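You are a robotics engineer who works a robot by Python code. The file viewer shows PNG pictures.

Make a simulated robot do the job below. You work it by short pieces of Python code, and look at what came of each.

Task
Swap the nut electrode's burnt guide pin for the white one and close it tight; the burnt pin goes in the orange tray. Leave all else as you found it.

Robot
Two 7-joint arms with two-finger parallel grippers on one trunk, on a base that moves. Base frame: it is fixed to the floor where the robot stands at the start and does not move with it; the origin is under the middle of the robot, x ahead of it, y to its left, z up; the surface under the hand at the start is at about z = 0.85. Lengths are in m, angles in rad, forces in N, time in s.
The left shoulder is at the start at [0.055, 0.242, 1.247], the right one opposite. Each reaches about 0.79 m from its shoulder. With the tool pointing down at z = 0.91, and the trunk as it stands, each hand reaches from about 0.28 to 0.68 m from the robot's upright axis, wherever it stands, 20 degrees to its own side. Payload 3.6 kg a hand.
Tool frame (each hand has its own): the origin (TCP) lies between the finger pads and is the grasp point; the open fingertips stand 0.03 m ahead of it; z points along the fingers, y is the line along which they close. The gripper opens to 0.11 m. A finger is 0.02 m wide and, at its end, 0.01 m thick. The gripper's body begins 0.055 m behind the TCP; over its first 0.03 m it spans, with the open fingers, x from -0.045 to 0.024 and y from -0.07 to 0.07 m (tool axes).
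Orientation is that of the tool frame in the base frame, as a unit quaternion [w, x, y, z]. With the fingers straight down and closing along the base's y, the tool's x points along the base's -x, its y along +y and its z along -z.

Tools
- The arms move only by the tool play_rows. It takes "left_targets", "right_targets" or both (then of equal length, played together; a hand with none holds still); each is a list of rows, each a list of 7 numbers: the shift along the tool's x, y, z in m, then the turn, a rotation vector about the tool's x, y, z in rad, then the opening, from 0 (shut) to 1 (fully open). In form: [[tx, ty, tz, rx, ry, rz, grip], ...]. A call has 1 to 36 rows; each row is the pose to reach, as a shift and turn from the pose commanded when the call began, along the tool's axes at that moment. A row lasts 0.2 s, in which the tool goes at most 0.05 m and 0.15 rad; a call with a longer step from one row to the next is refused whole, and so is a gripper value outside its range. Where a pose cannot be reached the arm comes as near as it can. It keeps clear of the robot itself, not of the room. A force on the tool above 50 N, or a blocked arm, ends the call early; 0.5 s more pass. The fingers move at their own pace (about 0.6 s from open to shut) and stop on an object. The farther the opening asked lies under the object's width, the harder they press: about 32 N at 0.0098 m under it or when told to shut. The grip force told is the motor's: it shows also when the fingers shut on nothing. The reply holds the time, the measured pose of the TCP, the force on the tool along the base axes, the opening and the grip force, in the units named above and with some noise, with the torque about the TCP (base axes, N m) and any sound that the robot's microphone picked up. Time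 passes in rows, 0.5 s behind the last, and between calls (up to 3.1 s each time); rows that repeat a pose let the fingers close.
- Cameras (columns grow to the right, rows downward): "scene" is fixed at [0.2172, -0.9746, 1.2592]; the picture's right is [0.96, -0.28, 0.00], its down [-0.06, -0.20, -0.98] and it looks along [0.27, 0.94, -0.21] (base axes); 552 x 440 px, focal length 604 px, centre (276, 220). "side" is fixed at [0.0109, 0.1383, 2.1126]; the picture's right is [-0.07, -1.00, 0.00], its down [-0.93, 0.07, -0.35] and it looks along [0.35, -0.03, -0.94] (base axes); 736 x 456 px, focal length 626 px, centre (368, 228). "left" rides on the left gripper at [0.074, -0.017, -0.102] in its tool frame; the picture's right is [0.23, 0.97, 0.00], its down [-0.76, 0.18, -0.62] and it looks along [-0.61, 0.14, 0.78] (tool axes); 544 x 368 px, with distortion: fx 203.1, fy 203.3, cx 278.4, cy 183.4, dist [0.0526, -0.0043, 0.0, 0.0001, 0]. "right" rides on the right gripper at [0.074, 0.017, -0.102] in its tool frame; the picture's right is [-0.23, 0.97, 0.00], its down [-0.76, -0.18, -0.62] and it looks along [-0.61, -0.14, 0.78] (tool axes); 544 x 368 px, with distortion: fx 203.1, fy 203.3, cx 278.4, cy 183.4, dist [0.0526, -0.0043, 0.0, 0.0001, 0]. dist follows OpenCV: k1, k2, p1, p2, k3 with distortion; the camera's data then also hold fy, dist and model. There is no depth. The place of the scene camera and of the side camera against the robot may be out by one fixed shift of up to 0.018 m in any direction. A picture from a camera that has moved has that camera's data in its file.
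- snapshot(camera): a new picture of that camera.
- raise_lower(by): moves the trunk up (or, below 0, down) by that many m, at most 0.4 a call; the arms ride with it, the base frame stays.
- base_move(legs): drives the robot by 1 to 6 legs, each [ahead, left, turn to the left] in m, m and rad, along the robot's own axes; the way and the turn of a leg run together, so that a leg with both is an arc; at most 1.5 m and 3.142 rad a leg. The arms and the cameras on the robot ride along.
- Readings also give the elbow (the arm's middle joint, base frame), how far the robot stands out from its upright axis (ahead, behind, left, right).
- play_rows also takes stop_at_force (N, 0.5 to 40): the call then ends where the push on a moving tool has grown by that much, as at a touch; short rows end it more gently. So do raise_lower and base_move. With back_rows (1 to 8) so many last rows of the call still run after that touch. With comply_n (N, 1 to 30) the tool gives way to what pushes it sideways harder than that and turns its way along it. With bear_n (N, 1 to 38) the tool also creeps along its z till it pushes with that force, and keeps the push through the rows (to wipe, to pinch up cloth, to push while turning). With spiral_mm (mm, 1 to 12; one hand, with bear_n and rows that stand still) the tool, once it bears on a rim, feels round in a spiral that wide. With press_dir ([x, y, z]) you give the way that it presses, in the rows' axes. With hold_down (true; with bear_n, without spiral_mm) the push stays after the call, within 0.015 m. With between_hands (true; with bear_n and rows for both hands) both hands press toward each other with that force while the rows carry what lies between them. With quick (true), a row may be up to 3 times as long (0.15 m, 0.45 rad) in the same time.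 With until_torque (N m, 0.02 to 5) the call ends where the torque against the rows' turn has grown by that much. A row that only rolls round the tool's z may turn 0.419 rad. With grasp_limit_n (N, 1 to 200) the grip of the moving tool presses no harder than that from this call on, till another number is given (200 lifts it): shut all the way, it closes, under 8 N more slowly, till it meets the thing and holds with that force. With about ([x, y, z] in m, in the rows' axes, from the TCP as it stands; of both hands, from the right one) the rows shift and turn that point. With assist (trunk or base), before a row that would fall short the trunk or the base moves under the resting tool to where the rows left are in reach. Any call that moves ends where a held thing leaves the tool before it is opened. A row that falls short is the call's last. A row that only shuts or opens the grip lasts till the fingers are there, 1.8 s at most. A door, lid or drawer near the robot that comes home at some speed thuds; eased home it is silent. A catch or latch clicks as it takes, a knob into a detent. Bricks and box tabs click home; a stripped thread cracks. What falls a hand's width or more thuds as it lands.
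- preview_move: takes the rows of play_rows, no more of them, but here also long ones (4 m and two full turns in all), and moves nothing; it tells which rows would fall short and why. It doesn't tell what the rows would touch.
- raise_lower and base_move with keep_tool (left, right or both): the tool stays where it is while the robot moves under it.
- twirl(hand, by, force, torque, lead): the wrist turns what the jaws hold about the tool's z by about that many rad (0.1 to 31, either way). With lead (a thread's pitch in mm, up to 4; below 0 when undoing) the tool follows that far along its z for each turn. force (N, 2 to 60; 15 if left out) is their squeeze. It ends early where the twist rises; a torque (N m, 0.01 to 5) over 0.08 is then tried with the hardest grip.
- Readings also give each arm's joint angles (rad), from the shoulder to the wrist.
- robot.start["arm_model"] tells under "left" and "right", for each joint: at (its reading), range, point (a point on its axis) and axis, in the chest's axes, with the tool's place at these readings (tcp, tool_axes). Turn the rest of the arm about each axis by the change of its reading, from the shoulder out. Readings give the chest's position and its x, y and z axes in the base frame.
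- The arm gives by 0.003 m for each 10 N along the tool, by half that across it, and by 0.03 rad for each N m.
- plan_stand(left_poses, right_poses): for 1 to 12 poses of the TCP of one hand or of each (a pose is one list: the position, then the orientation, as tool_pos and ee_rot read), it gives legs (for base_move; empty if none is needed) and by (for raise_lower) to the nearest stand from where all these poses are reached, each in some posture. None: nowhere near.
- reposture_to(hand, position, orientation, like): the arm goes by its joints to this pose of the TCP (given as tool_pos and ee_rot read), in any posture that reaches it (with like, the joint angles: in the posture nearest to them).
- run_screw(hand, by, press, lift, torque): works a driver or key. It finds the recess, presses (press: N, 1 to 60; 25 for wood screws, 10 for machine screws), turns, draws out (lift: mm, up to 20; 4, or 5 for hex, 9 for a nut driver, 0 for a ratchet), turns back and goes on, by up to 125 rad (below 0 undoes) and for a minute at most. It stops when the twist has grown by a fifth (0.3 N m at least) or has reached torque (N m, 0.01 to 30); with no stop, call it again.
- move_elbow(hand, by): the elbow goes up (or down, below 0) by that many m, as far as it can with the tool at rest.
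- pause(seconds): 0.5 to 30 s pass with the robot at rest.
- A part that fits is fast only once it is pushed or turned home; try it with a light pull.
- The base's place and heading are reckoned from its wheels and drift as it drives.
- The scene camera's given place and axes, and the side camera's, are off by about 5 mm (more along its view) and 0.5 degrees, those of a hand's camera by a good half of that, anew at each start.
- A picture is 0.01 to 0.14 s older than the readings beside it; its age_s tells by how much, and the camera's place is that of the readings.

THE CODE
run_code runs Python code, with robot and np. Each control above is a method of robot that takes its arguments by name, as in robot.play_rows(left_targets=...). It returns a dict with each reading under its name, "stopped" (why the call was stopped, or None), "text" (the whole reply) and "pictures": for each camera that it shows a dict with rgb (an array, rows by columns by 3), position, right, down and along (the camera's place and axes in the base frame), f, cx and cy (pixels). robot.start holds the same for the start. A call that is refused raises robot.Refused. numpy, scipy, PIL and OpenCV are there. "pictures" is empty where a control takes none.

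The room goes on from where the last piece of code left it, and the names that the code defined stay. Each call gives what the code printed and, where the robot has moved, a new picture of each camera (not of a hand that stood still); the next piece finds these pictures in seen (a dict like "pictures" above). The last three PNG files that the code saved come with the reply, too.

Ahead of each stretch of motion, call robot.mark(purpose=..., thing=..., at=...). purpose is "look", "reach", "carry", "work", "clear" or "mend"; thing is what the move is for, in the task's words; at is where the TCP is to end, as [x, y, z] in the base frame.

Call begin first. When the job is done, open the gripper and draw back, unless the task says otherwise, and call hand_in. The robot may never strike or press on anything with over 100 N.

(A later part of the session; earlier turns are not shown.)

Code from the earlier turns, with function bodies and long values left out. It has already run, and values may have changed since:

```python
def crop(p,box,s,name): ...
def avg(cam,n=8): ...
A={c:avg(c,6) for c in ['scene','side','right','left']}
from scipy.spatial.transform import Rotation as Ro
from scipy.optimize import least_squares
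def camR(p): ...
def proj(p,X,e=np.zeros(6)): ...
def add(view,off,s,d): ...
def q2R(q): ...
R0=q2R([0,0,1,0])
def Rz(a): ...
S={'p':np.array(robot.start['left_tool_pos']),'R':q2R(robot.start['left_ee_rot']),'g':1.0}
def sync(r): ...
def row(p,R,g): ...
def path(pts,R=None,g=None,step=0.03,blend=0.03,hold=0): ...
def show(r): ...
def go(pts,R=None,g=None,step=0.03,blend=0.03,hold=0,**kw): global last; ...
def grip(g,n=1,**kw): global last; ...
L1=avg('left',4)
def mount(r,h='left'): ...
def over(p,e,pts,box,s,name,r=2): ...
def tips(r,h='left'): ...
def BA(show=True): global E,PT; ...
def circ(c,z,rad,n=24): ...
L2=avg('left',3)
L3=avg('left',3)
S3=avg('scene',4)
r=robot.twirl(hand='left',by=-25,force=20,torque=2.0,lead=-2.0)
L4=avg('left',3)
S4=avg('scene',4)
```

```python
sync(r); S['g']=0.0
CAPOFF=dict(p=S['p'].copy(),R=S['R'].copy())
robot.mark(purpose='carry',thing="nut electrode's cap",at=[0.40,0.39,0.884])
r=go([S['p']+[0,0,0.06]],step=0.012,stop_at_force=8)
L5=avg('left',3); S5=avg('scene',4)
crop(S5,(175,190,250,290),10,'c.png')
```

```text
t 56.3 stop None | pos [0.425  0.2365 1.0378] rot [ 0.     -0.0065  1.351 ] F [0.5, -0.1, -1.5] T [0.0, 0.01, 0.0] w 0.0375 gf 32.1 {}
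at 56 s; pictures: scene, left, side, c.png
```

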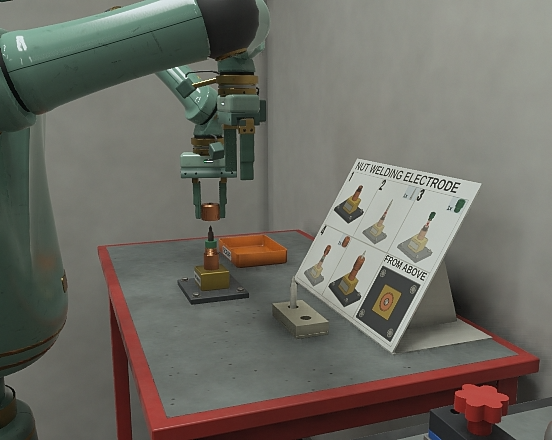

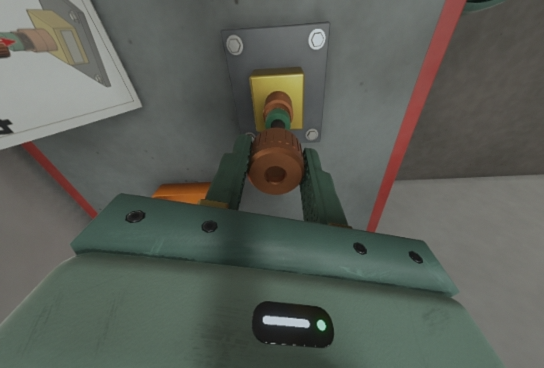

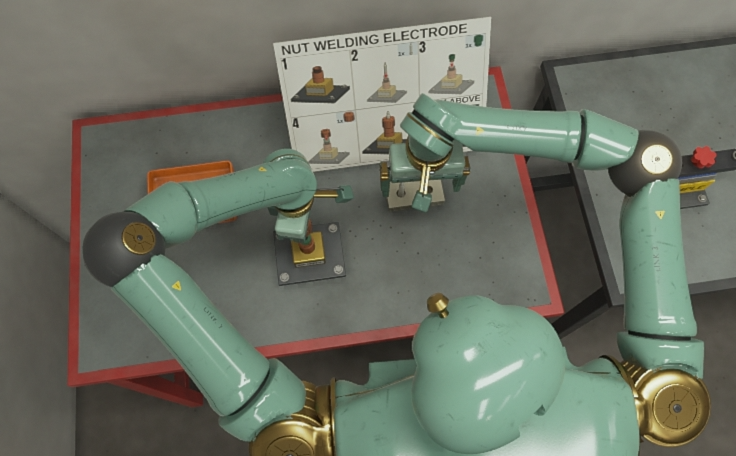

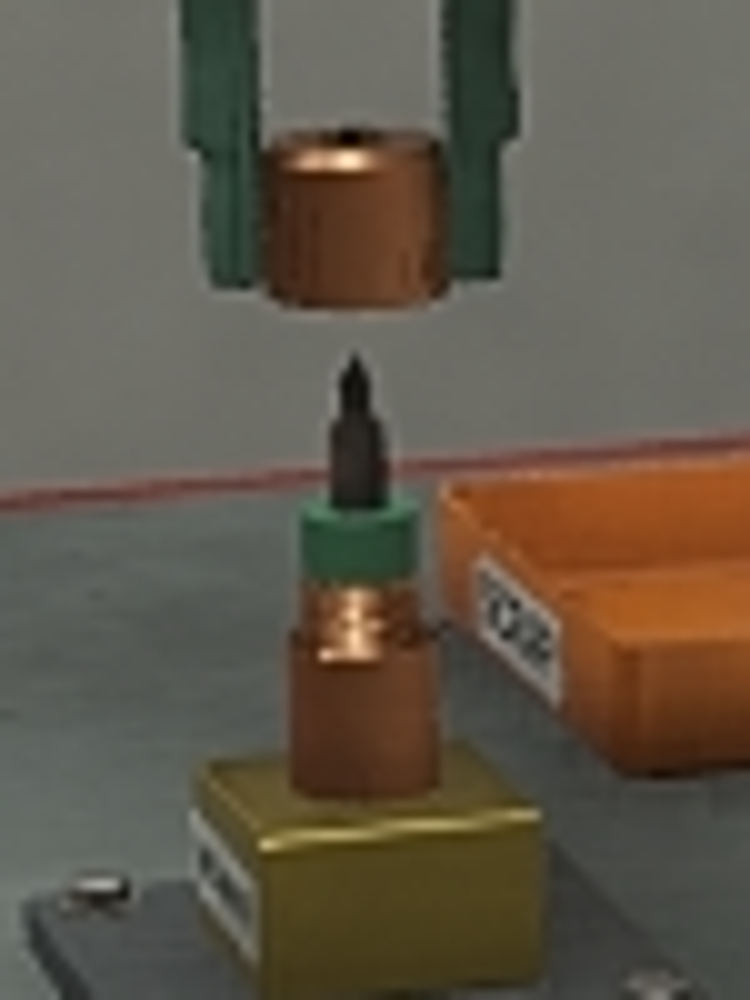

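```python
C=np.array([0.4243,0.2348])
over(S5,E['scene'],circ(C,.958,.012)+circ(C,.944,.012)+circ(C,.932,.0155),(190,215,235,270),18,'a.png')
rows,_,_,_=path([(0.41,0.39,1.037),(0.41,0.39,0.895)],R=R0,step=0.04,blend=0.07)
print(len(rows),robot.preview_move(left_targets=rows)['text'])
r=go([(0.41,0.39,1.037),(0.41,0.39,0.895)],R=R0,step=0.04,blend=0.07)
if not r['stopped']:
    r=go([(0.41,0.39,0.879)],step=0.003,stop_at_force=3)
print(r['text'])
```

```text
15 every row is in reach
t 59.6 stop None | pos [0.4093 0.3887 0.8954] rot [-0.002 -0.002  0.   ] F [0.5, 0.2, -2.3] T [0.0, 0.01, 0.03] w 0.0375 gf 31.4 {}
t 61.6 stop stopped in row 7 (left hand): the force on the tool changed by as much as was asked; the commanded pose now lies on the row's line, as far along as the tool got | pos [0.4086 0.3887 0.8838] rot [-0.002 -0.004  0.002] F [0.1, -0.2, -1.2] T [0.03, -0.02, -0.03] w 0.0375 gf 32.0 {}
t: 61.6
left_tool_pos: [0.4086, 0.3887, 0.8838]
left_ee_rot: [0.002, -0.001, 1.0, -0.001]
left_contact_force: [0.1, -0.2, -1.2]
left_torque: [0.03, -0.02, -0.03]
left_width: 0.0375
left_grasp_force: 32.0
left_joint angles: [-1.073, 2.246, 0.354, 1.796, 1.876, -0.756, 0.887]
left_elbow: [0.2565, 0.4796, 1.3005]
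right_tool_pos: [0.4377, 0.0201, 1.1505]
right_ee_rot: [0.0, -0.001, 1.0, 0.0]
right_contact_force: [-0.5, 0.1, 0.4]
right_torque: [0.03, -0.04, 0.0]
right_width: 0.11
right_grasp_force: 0.2
right_joint angles: [1.976, 0.141, -1.653, 1.536, -1.862, 1.876, -2.363]
right_elbow: [0.3557, -0.2579, 1.3391]
left joints allow a turn about the tool's z of: [3.84, -2.443]
trunk travel left (down, up): [-0.362, 0.401]
robot x, y, heading: [0.0004, -0.0008, -0.004]
stands out: [0.496, 0.273, 0.556, 0.314]
chest position: [0.0358, 0.0009, 1.2481]
chest axes: [[0.9952, -0.0001, -0.0981], [0.0001, 1.0, -0.0002], [0.0981, 0.0002, 0.9952]]
stopped in row 7 (left hand): the force on the tool changed by as much as was asked; the commanded pose now lies on the row's line, as far along as the tool got
at 62 s; pictures: scene, left, side, a.png
```

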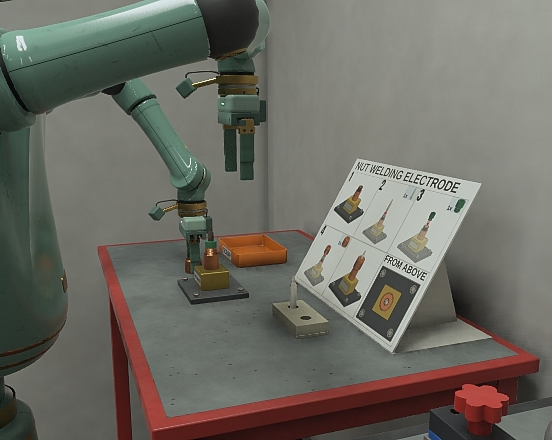

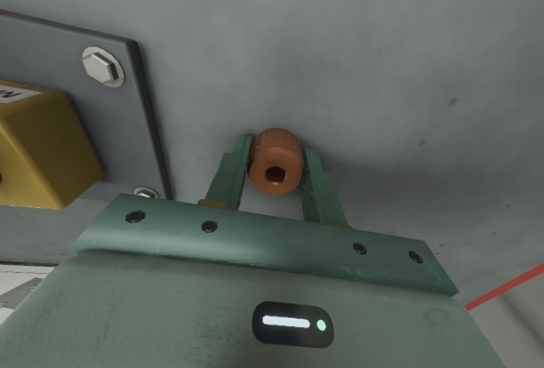

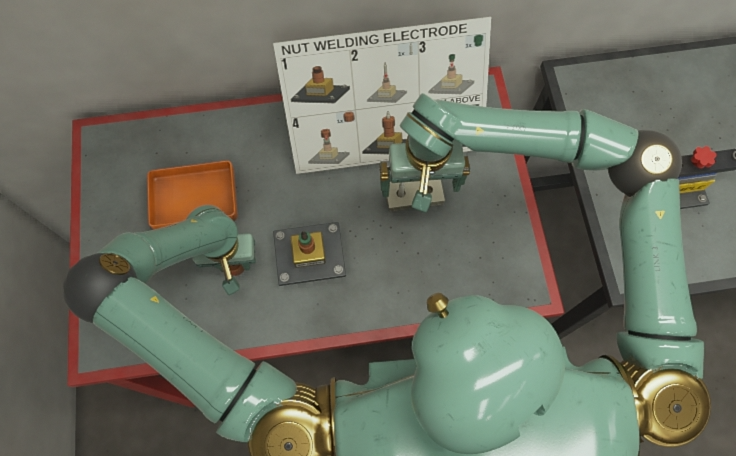

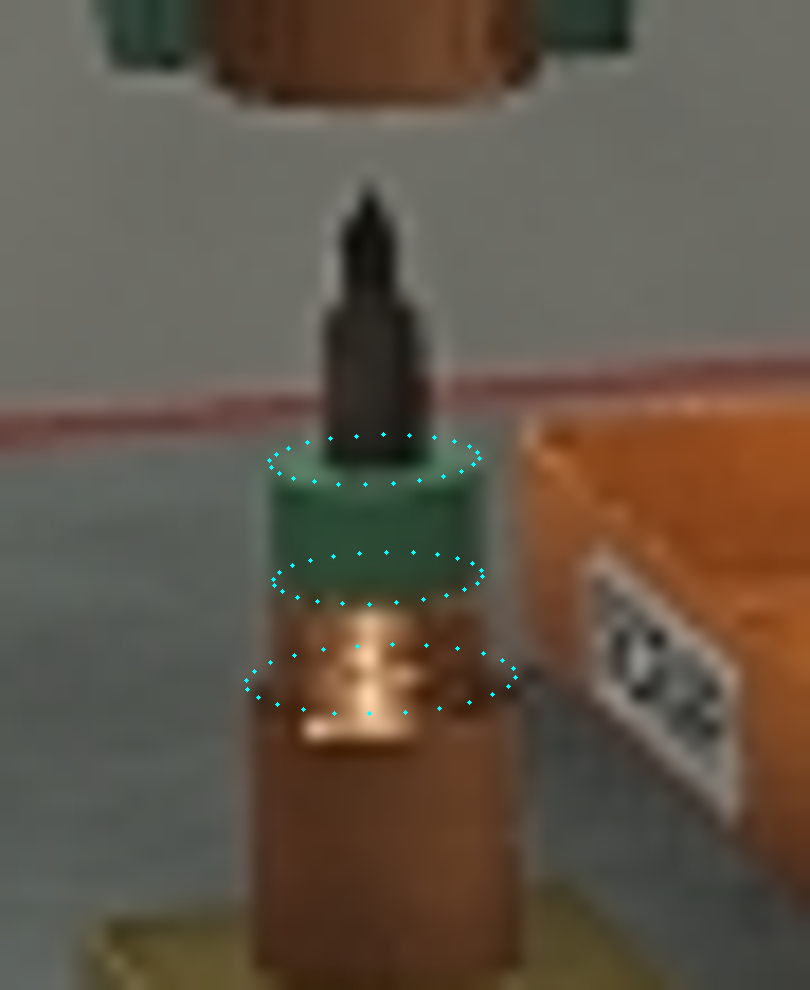

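```python
CAPPARK=np.array([0.409,0.3887,0.8838]); S['p']=CAPPARK.copy(); S['R']=Ro.from_rotvec([-.002,-.003,0]).as_matrix()@R0
L6=avg('left',3)
robot.mark(purpose='clear',thing="nut electrode's cap",at=[0.409,0.389,0.884])
r=grip(0.52)
robot.mark(purpose='reach',thing="green sleeve on the guide pin",at=[0.4245,0.235,0.9765])
r=go([(0.409,0.3887,1.045),(0.4245,0.235,1.045),(0.4245,0.235,0.9765)],R=R0,step=0.04,blend=0.04)
L7=avg('left',3); S7=avg('scene',4)
crop(L7,(210,90,345,225),7,'b.png'); crop(S7,(175,195,250,290),10,'c.png')
print(L7['position'],L2['position'],L6['position'])
```

```text
t 62.2 stop None | pos [0.4102 0.3875 0.8833] rot [-0.002 -0.004  0.002] F [-0.1, 0.5, -0.2] T [-0.01, -0.04, 0.0] w 0.0577 gf 0.0 {}
t 65.4 stop None | pos [0.424  0.2353 0.9779] rot [-0.002  0.     0.002] F [-0.2, 0.1, -1.0] T [-0.04, -0.01, -0.01] w 0.0577 gf 0.0 {}
[0.3495 0.2192 1.0807] [0.3515 0.2187 1.07  ] [0.3351 0.3722 0.9853]
at 65 s; pictures: scene, left, side, b.png, c.png
```

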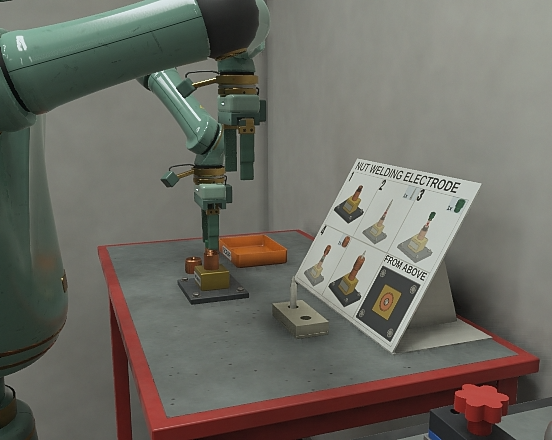

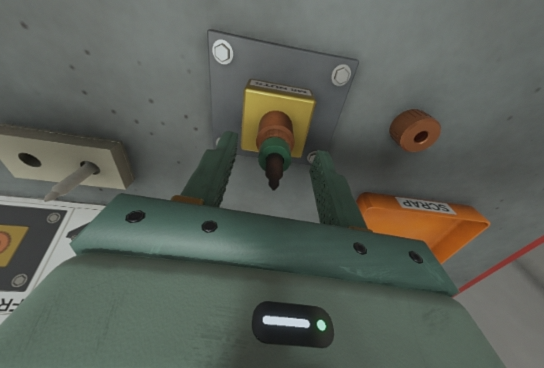

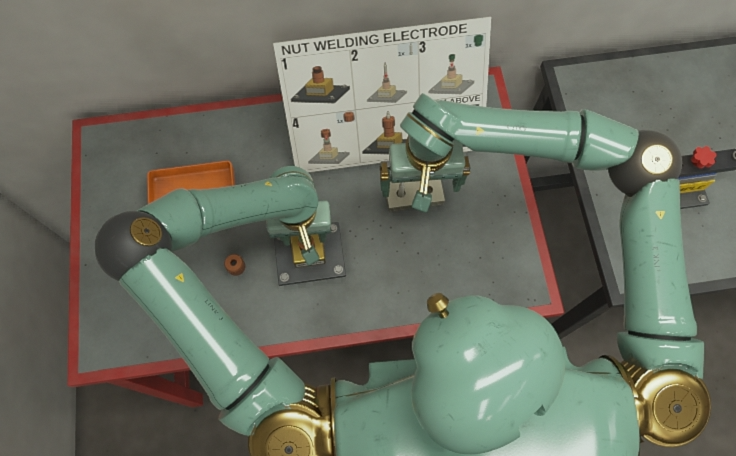

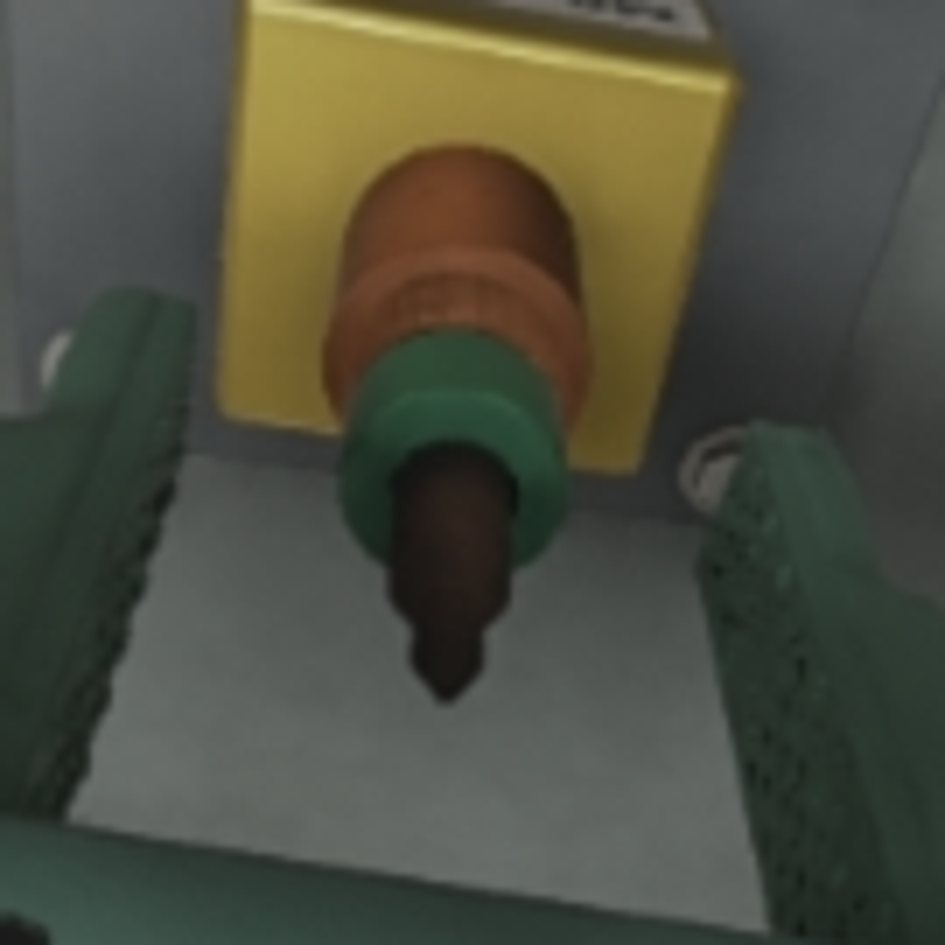

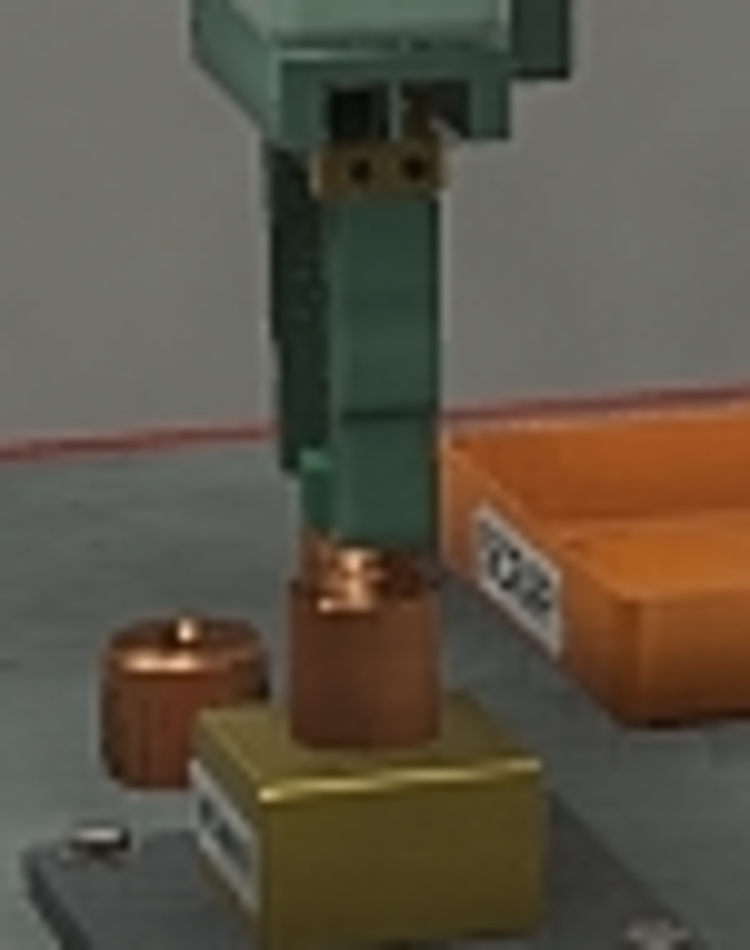

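```python
MR=mount(robot.start)[1]; u_,_,vt=np.linalg.svd(MR); MR=u_@vt
MP=np.array([0.0739,-0.0171,-0.1023])
TC=dict(position=MP,right=MR[:,0],down=MR[:,1],along=MR[:,2],f=203.1,fy=203.3,cx=278.4,cy=183.4,dist=L7['dist'])
def toolpose(p):
    Rt=camR(p)@MR.T; return p['position']-Rt@MP,Rt
def onz(p,uv,z,e):
    s=least_squares(lambda x:proj(p,[x[0],x[1],z],e)-uv,p['position'][:2]+p['along'][:2]*(z-p['position'][2])/p['along'][2]); return np.r_[s.x,z]
def px(off,s,a,b): return np.array([off[0]+a/s,off[1]+b/s])
for n,p in dict(L1=L1,L2=L2,L3=L3,L4=L4,L5=L5,L6=L6,L7=L7).items(): print(n,toolpose(p)[0],Ro.from_matrix(toolpose(p)[1]@R0.T).as_rotvec())
print('cap in tool',onz(TC,px((210,90),7,461,596),0.0025,E['left']))
print('sleeve in tool',onz(TC,px((210,90),7,455,489),0.0203,E['left']))
print('cap L2',onz(L2,px((210,90),7,461,596),0.965,E['left']),'L4',onz(L4,px((210,90),7,460,596),0.975,E['left']),'sleeve',onz(L7,px((210,90),7,455,489),0.958,E['left']))
over(L7,E['left'],circ(C,.958,.012)+circ(C,.944,.012)+circ(C,.930,.0155)+circ(C,.899,.0155),(240,100,315,200),11,'a.png')
over(L5,E['left'],circ(C,.958,.012)+circ(C,.944,.012)+circ(C,.930,.0155)+circ(C,.899,.0155),(240,60,315,160),11,'b.png')
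```

```text
L1 [0.4241 0.2349 1.0242] [-0.0016  0.0018  0.0011]
L2 [0.4251 0.2357 0.9675] [-0.0014  0.003   0.0004]
L3 [0.4237 0.2355 0.9715] [-0.0043 -0.0036 -0.0524]
L4 [0.424  0.2377 0.9766] [-0.0016 -0.0063  1.352 ]
L5 [0.4265 0.2358 1.038 ] [-0.0003 -0.0071  1.3519]
L6 [0.4092 0.3893 0.8831] [-0.0015 -0.0023  0.0027]
L7 [0.4231 0.2362 0.9782] [-0.0021  0.0024  0.0022]
cap in tool [ 0.     -0.0001  0.0025]
sleeve in tool [ 0.0006 -0.0011  0.0203]
cap L2 [0.425  0.2356 0.965 ] L4 [0.4242 0.237  0.975 ] sleeve [0.4224 0.2351 0.958 ]
at 65 s; pictures: a.png, b.png
```

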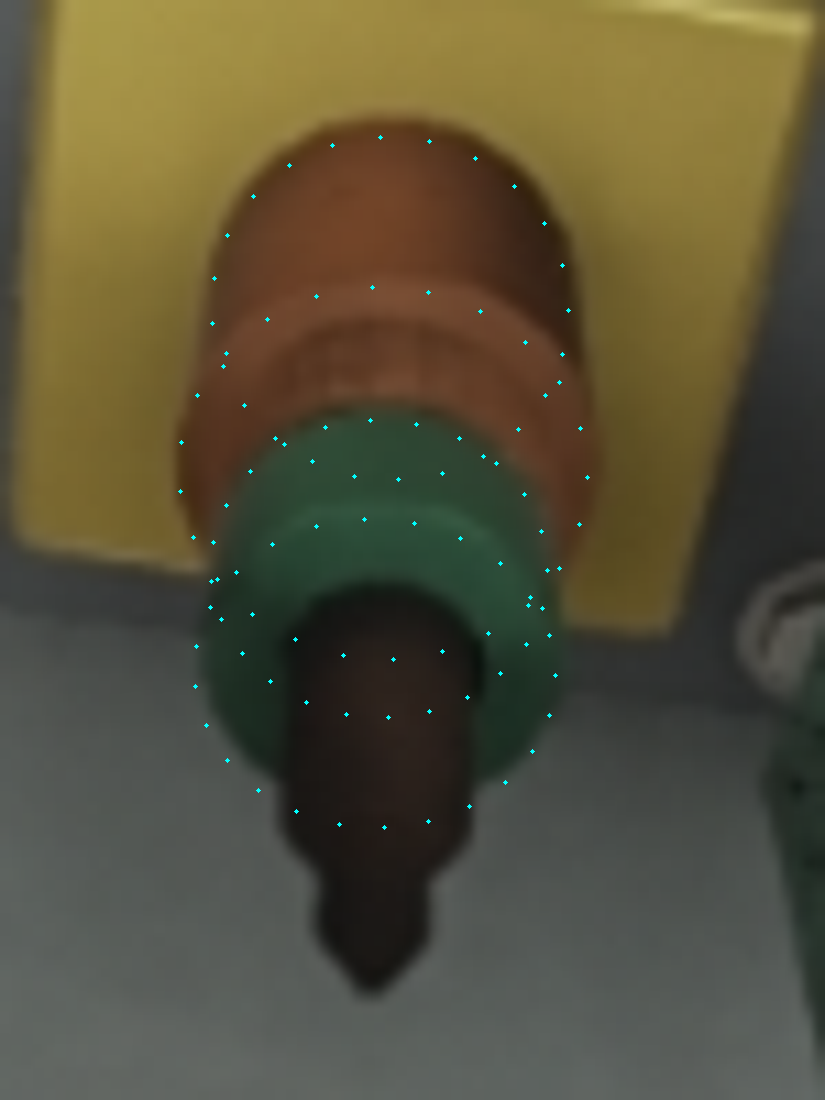

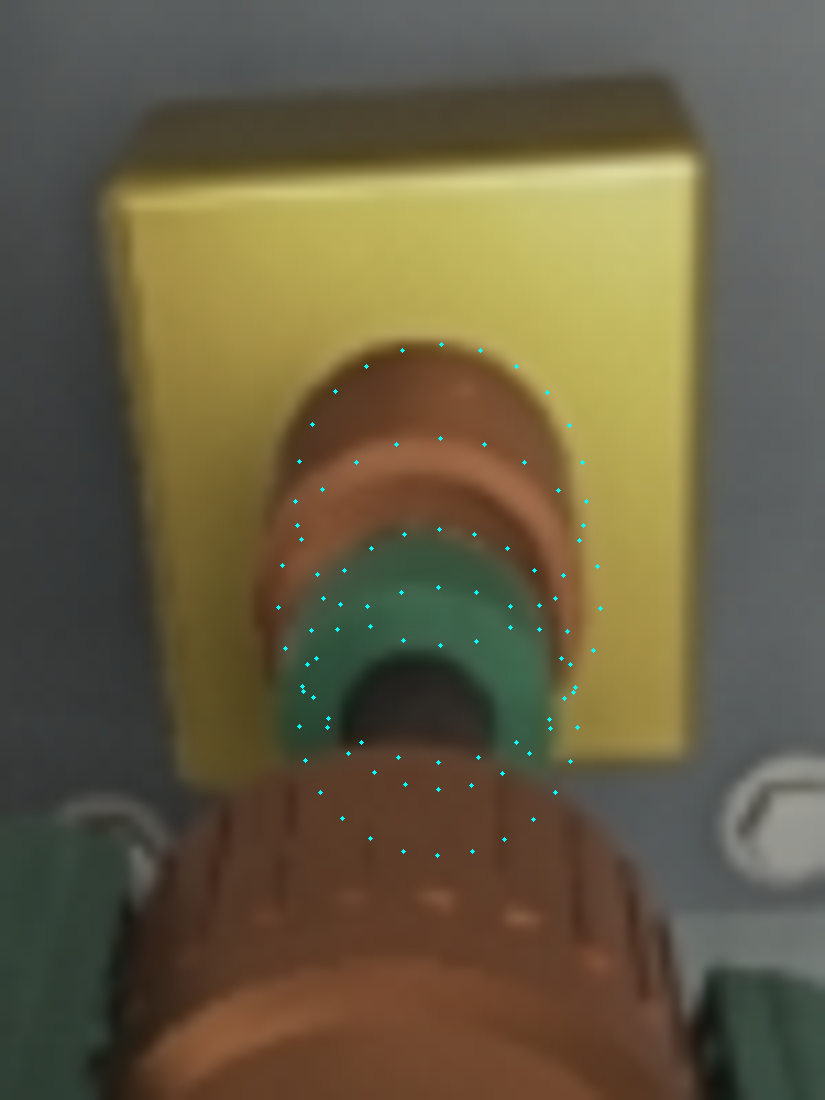

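```python
r=go([S['p']+[-0.0004,-0.0011,-0.0008]],g=0.0,hold=4,grasp_limit_n=15)
L8=avg('left',3); S8=avg('scene',3); SLV=S['p'].copy()
if 0.02<r['left_width']<0.027:
    robot.mark(purpose='carry',thing="green sleeve",at=[0.35,0.40,0.897])
    r=go([S['p']+[0,0,0.072]],step=0.012,stop_at_force=8)
L9=avg('left',3); S9=avg('scene',4)
crop(L8,(210,90,345,225),7,'a.png');crop(L9,(210,70,345,205),7,'b.png'); crop(S9,(175,185,250,285),10,'c.png')
```

```text
t 68.6 stop None | pos [0.4247 0.2343 0.9763] rot [0.002 0.004 0.002] F [-0.9, 0.4, 1.9] T [0.05, -0.01, -0.02] w 0.0234 gf 15.8 {}
t 72.1 stop None | pos [0.425  0.2338 1.0491] rot [0.    0.004 0.004] F [0.4, -0.1, 0.4] T [0.02, -0.01, 0.02] w 0.0234 gf 15.4 {}
at 72 s; pictures: scene, left, side, a.png, b.png, c.png
```

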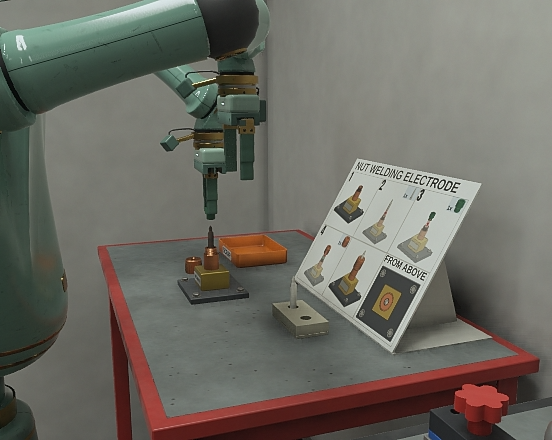

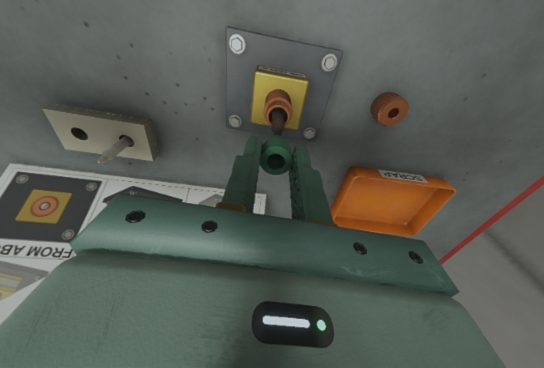

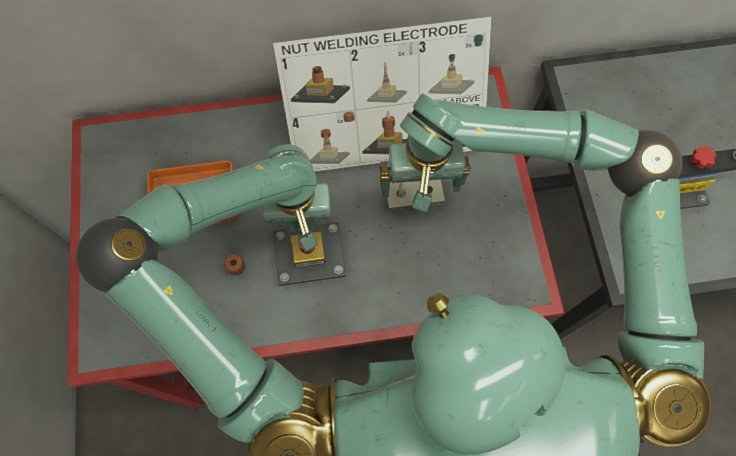

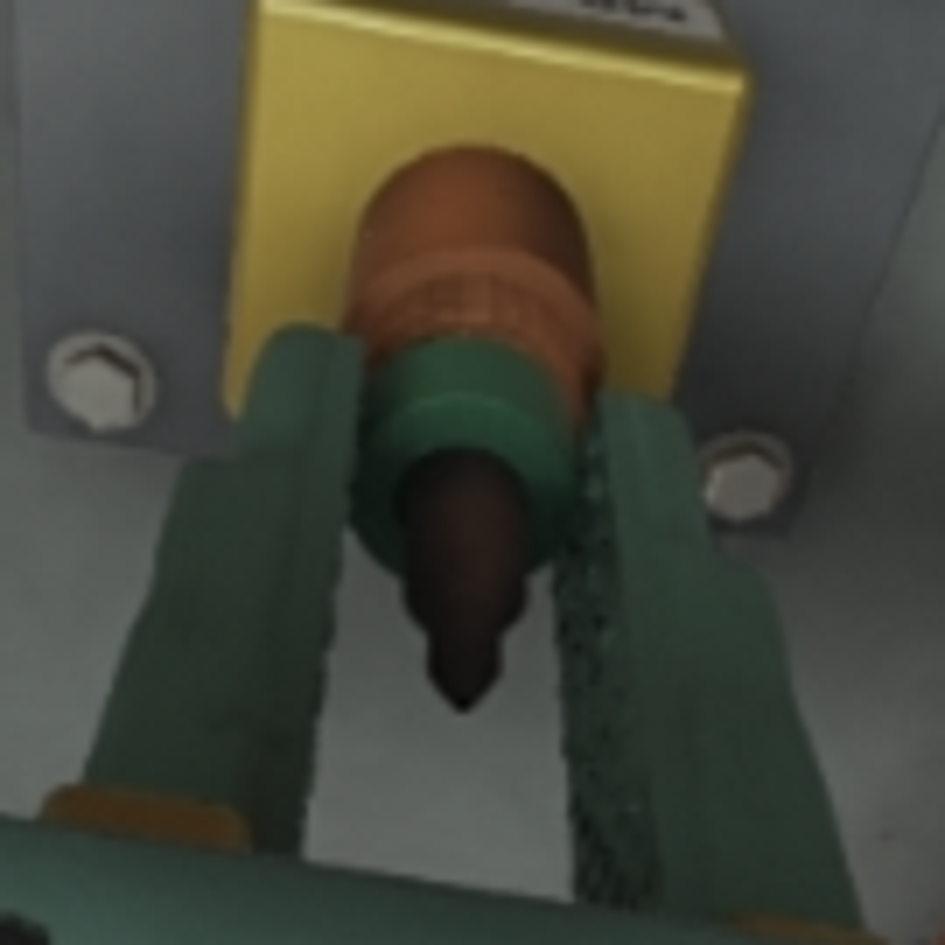

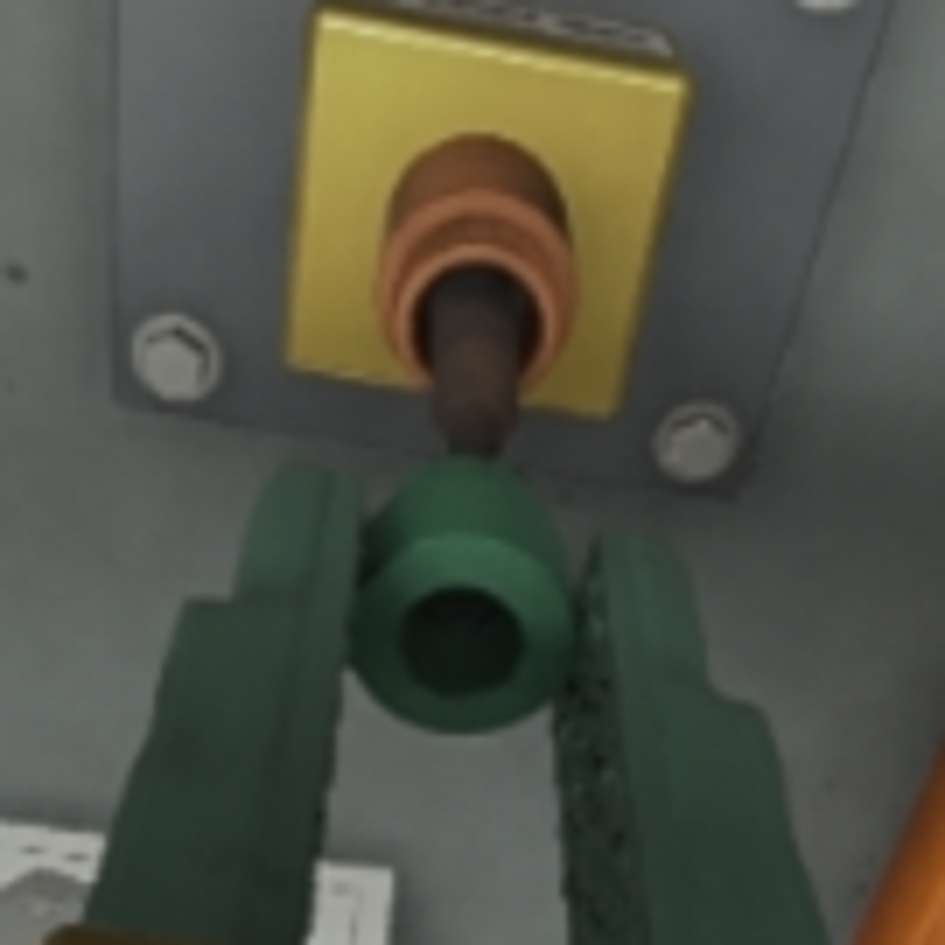

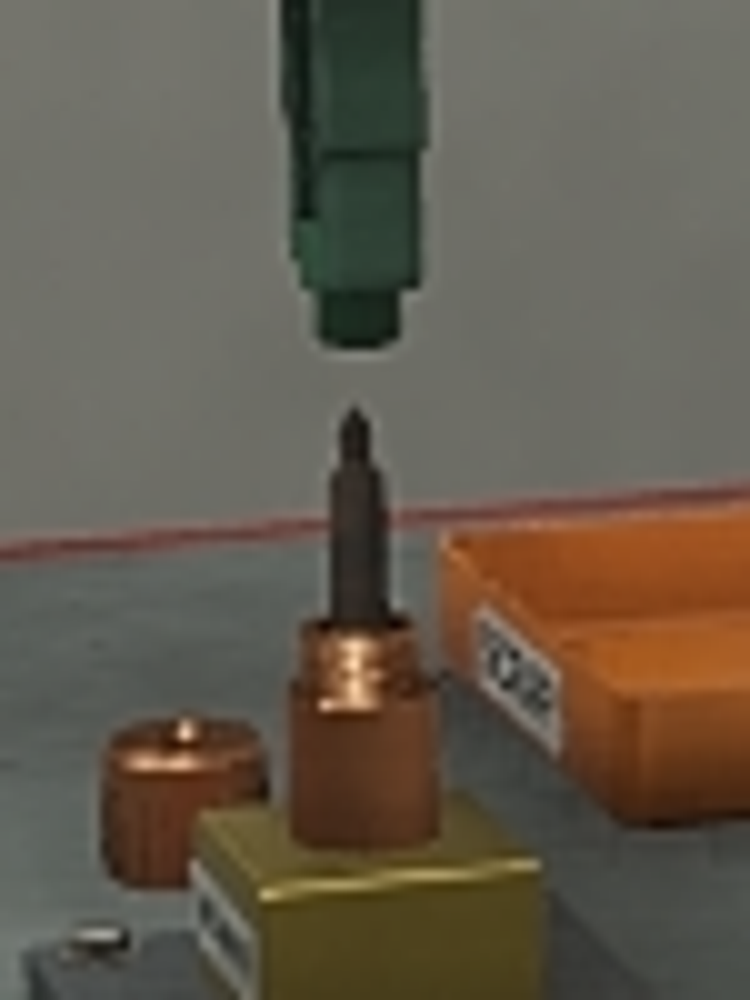

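```python
pts=[(0.41,0.47,1.048),(0.41,0.47,0.905)]
rows,_,_,_=path(pts,R=R0,step=0.045,blend=0.08)
pv=robot.preview_move(left_targets=rows)['text']; print(len(rows),pv)
if 'every row' in pv:
    robot.mark(purpose='carry',thing="green sleeve",at=[0.41,0.47,0.895])
    r=go(pts,R=R0,step=0.045,blend=0.08)
    if not r['stopped']:
        r=go([(0.41,0.47,0.891)],step=0.0025,stop_at_force=2.5)
L10=avg('left',3); S10=avg('scene',4)
crop(L10,(210,70,345,205),7,'b.png'); crop(S10,(150,215,235,290),10,'c.png')
```

```text
12 every row is in reach
t 74.9 stop None | pos [0.4107 0.4685 0.9055] rot [0.    0.004 0.002] F [0.0, 0.2, -1.1] T [0.03, 0.0, 0.0] w 0.0234 gf 15.4 {}
t 77.2 stop stopped in row 9 (left hand): the force on the tool changed by as much as was asked; the commanded pose now lies on the row's line, as far along as the tool got | pos [0.4103 0.4696 0.8941] rot [0.002 0.004 0.002] F [0.3, 0.1, -0.1] T [0.01, 0.01, 0.04] w 0.0234 gf 15.6 {}
at 77 s; pictures: scene, left, side, b.png, c.png
```

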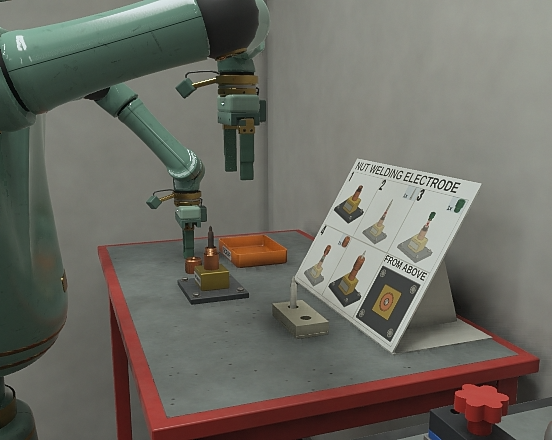

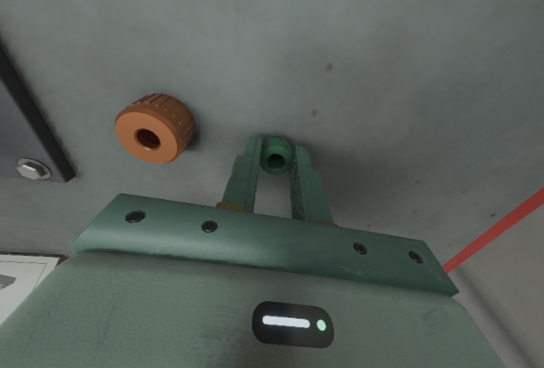

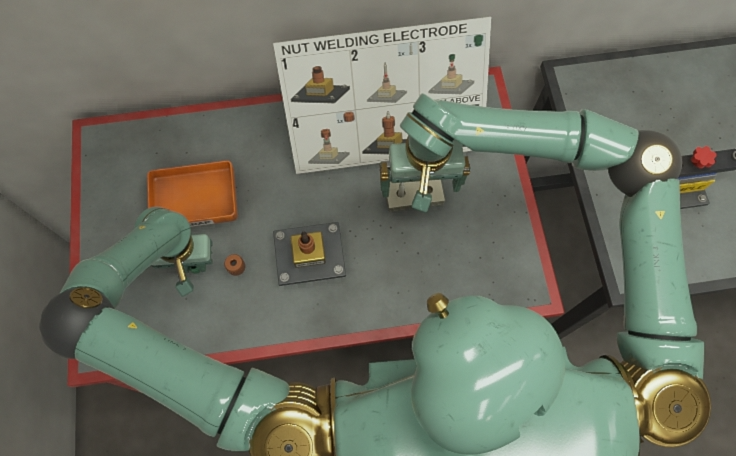

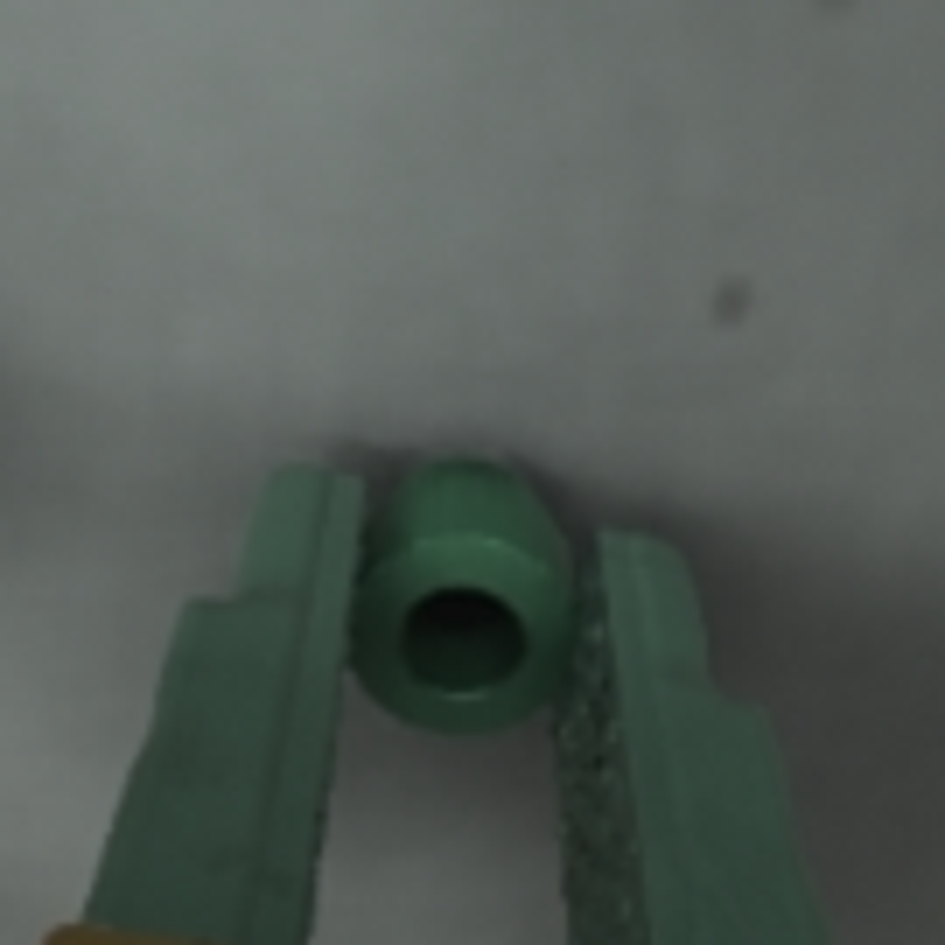

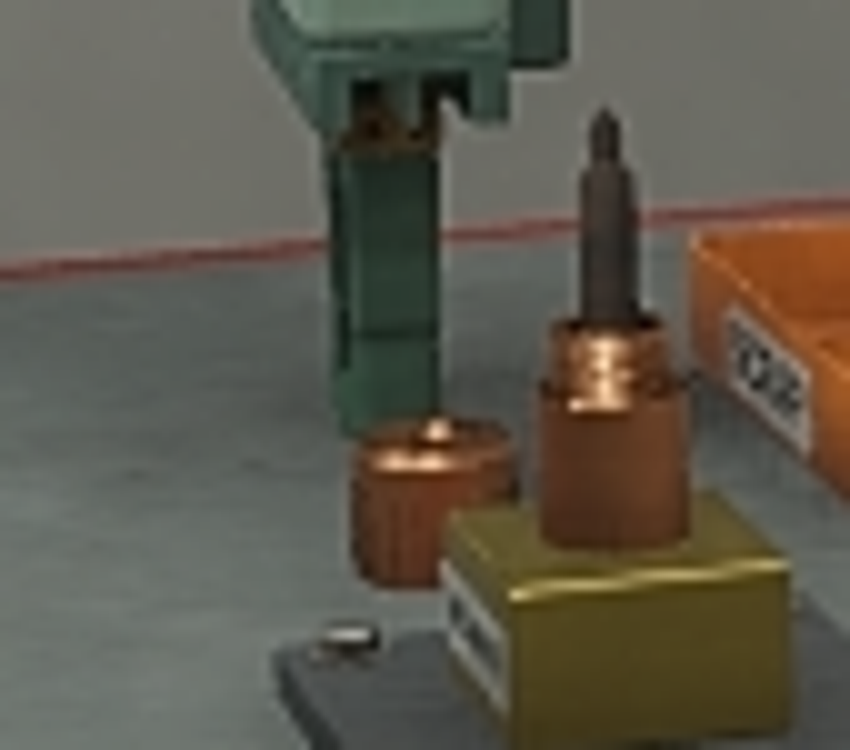

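```python
SLVPARK=np.array([0.4104,0.4692,0.8942]); S['p']=SLVPARK.copy(); S['R']=Ro.from_rotvec([.001,.004,.002]).as_matrix()@R0
def tri(obs):
    s=least_squares(lambda X:np.concatenate([proj(p,X,E[c])-uv for p,c,uv in obs]),[.55,.3,.9]); return s.x,round(float(np.abs(s.fun).max()),1)
print('card TL',tri([(A['scene'],'scene',px((280,145),5,387,66)),(A['side'],'side',px((265,5),5,41,190))]))
print('card BL',tri([(A['scene'],'scene',px((280,145),5,72,668)),(A['side'],'side',px((265,5),5,157,843))]))
print('card TR',tri([(A['scene'],'scene',px((280,145),5,1010,192)),(A['side'],'side',px((265,5),5,1131,59))]))
print('tray FR',tri([(A['scene'],'scene',px((165,210),6,731,238)),(A['side'],'side',px((135,150),4,382,45))]))
for a,b in [(382,45),(53,85),(408,257),(57,303)]: print(onz(A['side'],px((135,150),4,a,b),0.88,E['side']))
def RT(psi,th): return Rz(np.radians(psi))@Ro.from_rotvec([0,np.radians(th),0]).as_matrix()
G=np.array([0.4243,0.2352,0.966])
for psi in(-50,-70,-86):
    R1=RT(psi,-45); R2=RT(psi,35); 
    p1=G-R1[:,2]*0.018; p2=np.array([0.56,0.44,0.875])-R2[:,2]*0.018
    print(psi,robot.preview_move(left_targets=[row(S['p']+[0,0,.1],R0,.4),row(p1-R1[:,2]*.06,R1,.4),row(p1,R1,.4),row(p1+[0,0,.06],R1,.4),row(p2+[0,0,.1],R2,.4),row(p2,R2,.4),row(p2+[0,0,.15],R0,.4)])['text'])
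```

```text
card TL (array([0.7633, 0.2635, 1.1146]), 0.8)
card BL (array([0.6122, 0.2531, 0.8532]), 0.2)
card TR (array([ 0.7872, -0.1595,  1.116 ]), 1.1)
tray FR (array([0.6388, 0.3924, 0.883 ]), 0.5)
[0.6416 0.3929 0.88  ]
[0.6324 0.5709 0.88  ]
[0.5156 0.3803 0.88  ]
[0.505  0.5642 0.88  ]
-50 left hand would fall short: row 6, 7 (row 6: the arm is stretched; short by 0.077 m and 0.0 rad; another posture of the arm reaches the last pose; with assist the robot looks for a place from which the rows are in reach)
-70 left hand would fall short: row 5, 6, 7 (row 5: joint 1, 2 at its end (1 is at the shoulder); short by 0.035 m and 0.209 rad; another posture of the arm reaches the last pose; with assist the robot looks for a place from which the rows are in reach)
-86 left hand would fall short: row 5, 6, 7 (row 5: joint 1, 2 at its end (1 is at the shoulder); short by 0.016 m and 0.105 rad; another posture of the arm reaches the last pose; with assist the robot looks for a place from which the rows are in reach)
at 77 s; pictures: scene, side
```

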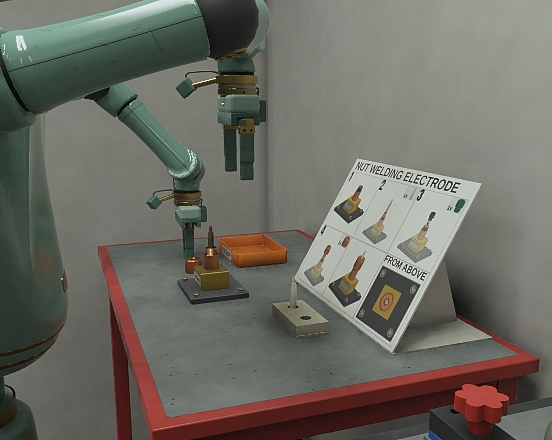

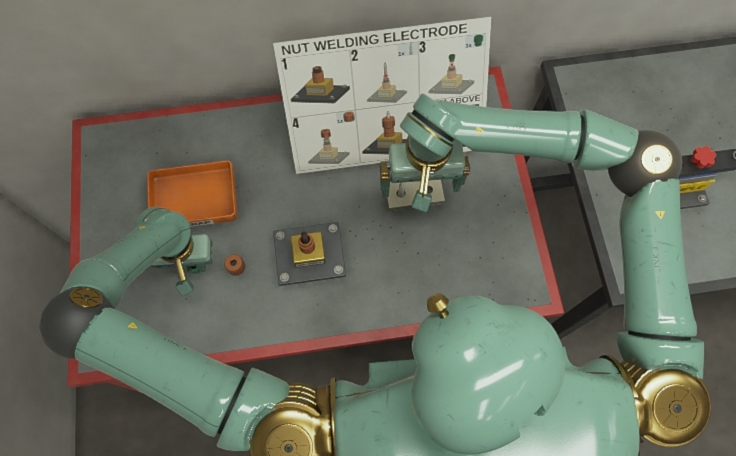

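```python
T=np.array([0.56,0.47])
for (ps1,t1,ps2,t2) in [(-50,-45,-110,30),(-50,-45,-135,35),(-30,-45,-130,30),(-70,-55,-100,20),(-45,-55,-90,20),(0,30,20,-45),(0,35,0,-40),(30,35,45,-42),(60,35,90,-42),(0,25,0,-45),(-40,35,-40,-42),(0,-45,-140,30)]:
    R1=RT(ps1,t1); R2=RT(ps2,t2); d=R2@R1.T@[0,0,-1]
    p1=G-R1[:,2]*0.018; p2=np.r_[T-d[:2]*0.016,0.878]-R2[:,2]*0.018
    try: print((ps1,t1,ps2,t2),robot.preview_move(left_targets=[row(S['p']+[0,0,.1],R0,.4),row(p1+[0,0,.06],R1,.4),row(p1,R1,.4),row(p1+[0,0,.06],R1,.4),row(p2+[0,0,.08],R2,.4),row(p2,R2,.4),row(p2+[0,0,.06],R2,.4),row([.45,.25,1.06],R0,.4)])['text'][:130])
    except Exception as e: print(e)
```

```text
(-50, -45, -110, 30) left hand would fall short: row 6, 7 (row 6: joint 1, 2 at its end (1 is at the shoulder); short by 0.041 m and 0.0 rad; another p
(-50, -45, -135, 35) left hand would fall short: row 6 (row 6: joint 1, 2 at its end (1 is at the shoulder); short by 0.005 m and 0.0 rad; another post
(-30, -45, -130, 30) left hand would fall short: row 6 (row 6: joint 1, 2 at its end (1 is at the shoulder); short by 0.006 m and 0.0 rad; another post
(-70, -55, -100, 20) left hand would fall short: row 3, 6, 7 (row 3: joint 1, 5 at its end (1 is at the shoulder); short by 0.008 m and 0.0 rad; anothe
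(-45, -55, -90, 20) left hand would fall short: row 6, 7, 8 (row 6: joint 1, 2 at its end (1 is at the shoulder); short by 0.071 m and 0.0 rad; anothe
(0, 30, 20, -45) left hand would fall short: row 3, 4 (row 3: joint 1, 2 at its end (1 is at the shoulder); short by 0.036 m and 0.0 rad; another p
(0, 35, 0, -40) left hand would fall short: row 2, 3, 4 (row 2: joint 1, 5 at its end (1 is at the shoulder); short by 0.017 m and 0.052 rad; anot
(30, 35, 45, -42) left hand would fall short: row 2, 3, 4, 6 (row 2: joint 1, 5 at its end (1 is at the shoulder); short by 0.016 m and 0.052 rad; a
(60, 35, 90, -42) left hand would fall short: row 5, 6, 7, 8 (row 5: joint 1, 2 at its end (1 is at the shoulder); short by 0.03 m and 0.175 rad; an
(0, 25, 0, -45) left hand would fall short: row 3 (row 3: joint 1, 2 at its end (1 is at the shoulder); short by 0.006 m and 0.0 rad; another post
(-40, 35, -40, -42) left hand would fall short: row 2, 3, 4, 5, 6, 7 (row 2: joint 1, 2 at its end (1 is at the shoulder); short by 0.031 m and 0.122 
(0, -45, -140, 30) left hand would fall short: row 2, 4 (row 2: joint 4 at its end (1 is at the shoulder); short by 0.024 m and 0.087 rad; another po
at 77 s; pictures: scene, side
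```

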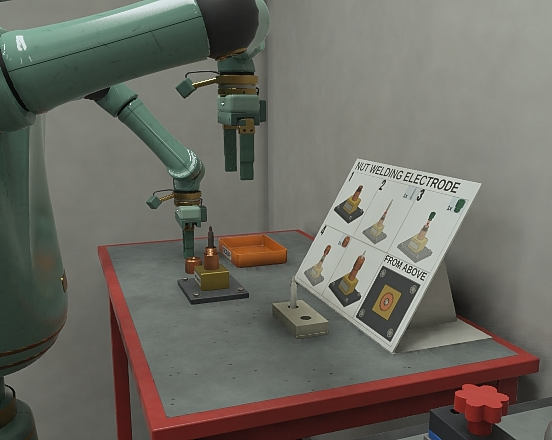

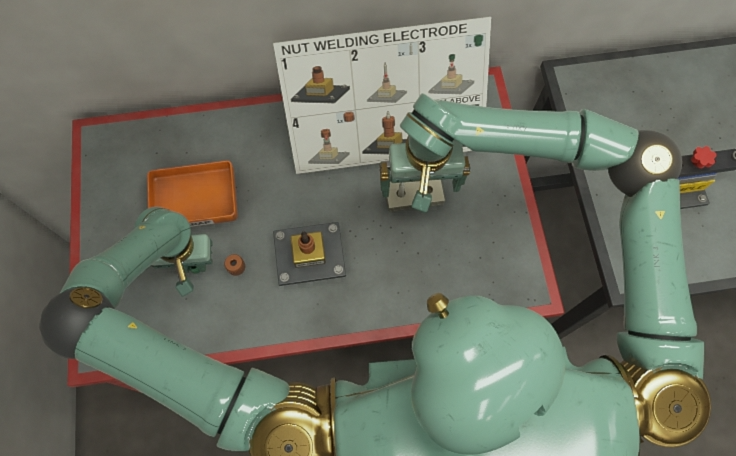

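```python
T=np.array([0.57,0.46])
for (ps1,t1,ps2,t2) in [(-50,-45,-145,35),(-60,-45,-145,33),(-70,-45,-150,33),(-90,-45,-150,33),(0,20,10,-50)]:
    R1=RT(ps1,t1); R2=RT(ps2,t2); d=R2@R1.T@[0,0,-1]
    p1=G-R1[:,2]*0.018; p2=np.r_[T-d[:2]*0.016,0.870]-R2[:,2]*0.018
    try: print((ps1,t1,ps2,t2),robot.preview_move(left_targets=[row(S['p']+[0,0,.1],R0,.4),row(p1+[0,0,.06],R1,.4),row(p1,R1,.4),row(p1+[0,0,.06],R1,.4),row(p2+[0,0,.08],R2,.4),row(p2,R2,.4),row(p2+[0,0,.06],R2,.4),row(SLVPARK+[0,0,.06],R0,.4),row(SLVPARK,R0,.4)])['text'][:130])
    except Exception as e: print(e)
SR={'p':np.array([0.4374,0.0203,1.1504]),'R':q2R([0,-0.001,1,0]),'g':1.0}
def rrow(p,R,g): return [*map(float,SR['R'].T@(np.asarray(p)-SR['p'])),*map(float,Ro.from_matrix(SR['R'].T@R).as_rotvec()),float(g)]
for a in (0,0.6):
    print(robot.preview_move(right_targets=[rrow([.537,.029,1.0],R0,.4),rrow([.537,.029,.925],R0,.4),rrow([.537,.029,1.04],R0,.4),rrow([.424,.235,1.04],Rz(a),.4),rrow([.424,.235,.975],Rz(a),.4)])['text'])
```

```text
(-50, -45, -145, 35) left hand would fall short: row 6 (row 6: joint 1, 2 at its end (1 is at the shoulder); short by 0.009 m and 0.0 rad; another post
(-60, -45, -145, 33) left hand would fall short: row 6 (row 6: joint 1, 2 at its end (1 is at the shoulder); short by 0.007 m and 0.0 rad; another post
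(-70, -45, -150, 33) left hand would fall short: row 6 (row 6: joint 1, 2 at its end (1 is at the shoulder); short by 0.005 m and 0.0 rad; another post
(-90, -45, -150, 33) left hand would fall short: row 6 (row 6: joint 1, 2 at its end (1 is at the shoulder); short by 0.005 m and 0.0 rad; another post
(0, 20, 10, -50) left hand would fall short: row 6 (row 6: joint 1, 7 at its end (1 is at the shoulder); short by 0.018 m and 0.0 rad; another post
right hand would fall short: row 4, 5 (row 4: joint 2 at its end (1 is at the shoulder); short by 0.077 m and 0.0 rad; no clear posture reaches the last pose from here; it does with the base 0.071 m ahead and 0.071 to the left; it does with the tool turned by [0.524, 0.0, 0.0] rad about the base axes; with assist the robot looks for a place from which the rows are in reach)
right hand would fall short: row 4, 5 (row 4: joint 2 at its end (1 is at the shoulder); short by 0.078 m and 0.209 rad; no clear posture reaches the last pose from here; it does with the base 0.071 m ahead and 0.071 to the left; it does with the tool turned by [0.506, -0.105, 0.0] rad about the base axes; with assist the robot looks for a place from which the rows are in reach)
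at 77 s; pictures: scene, side
```

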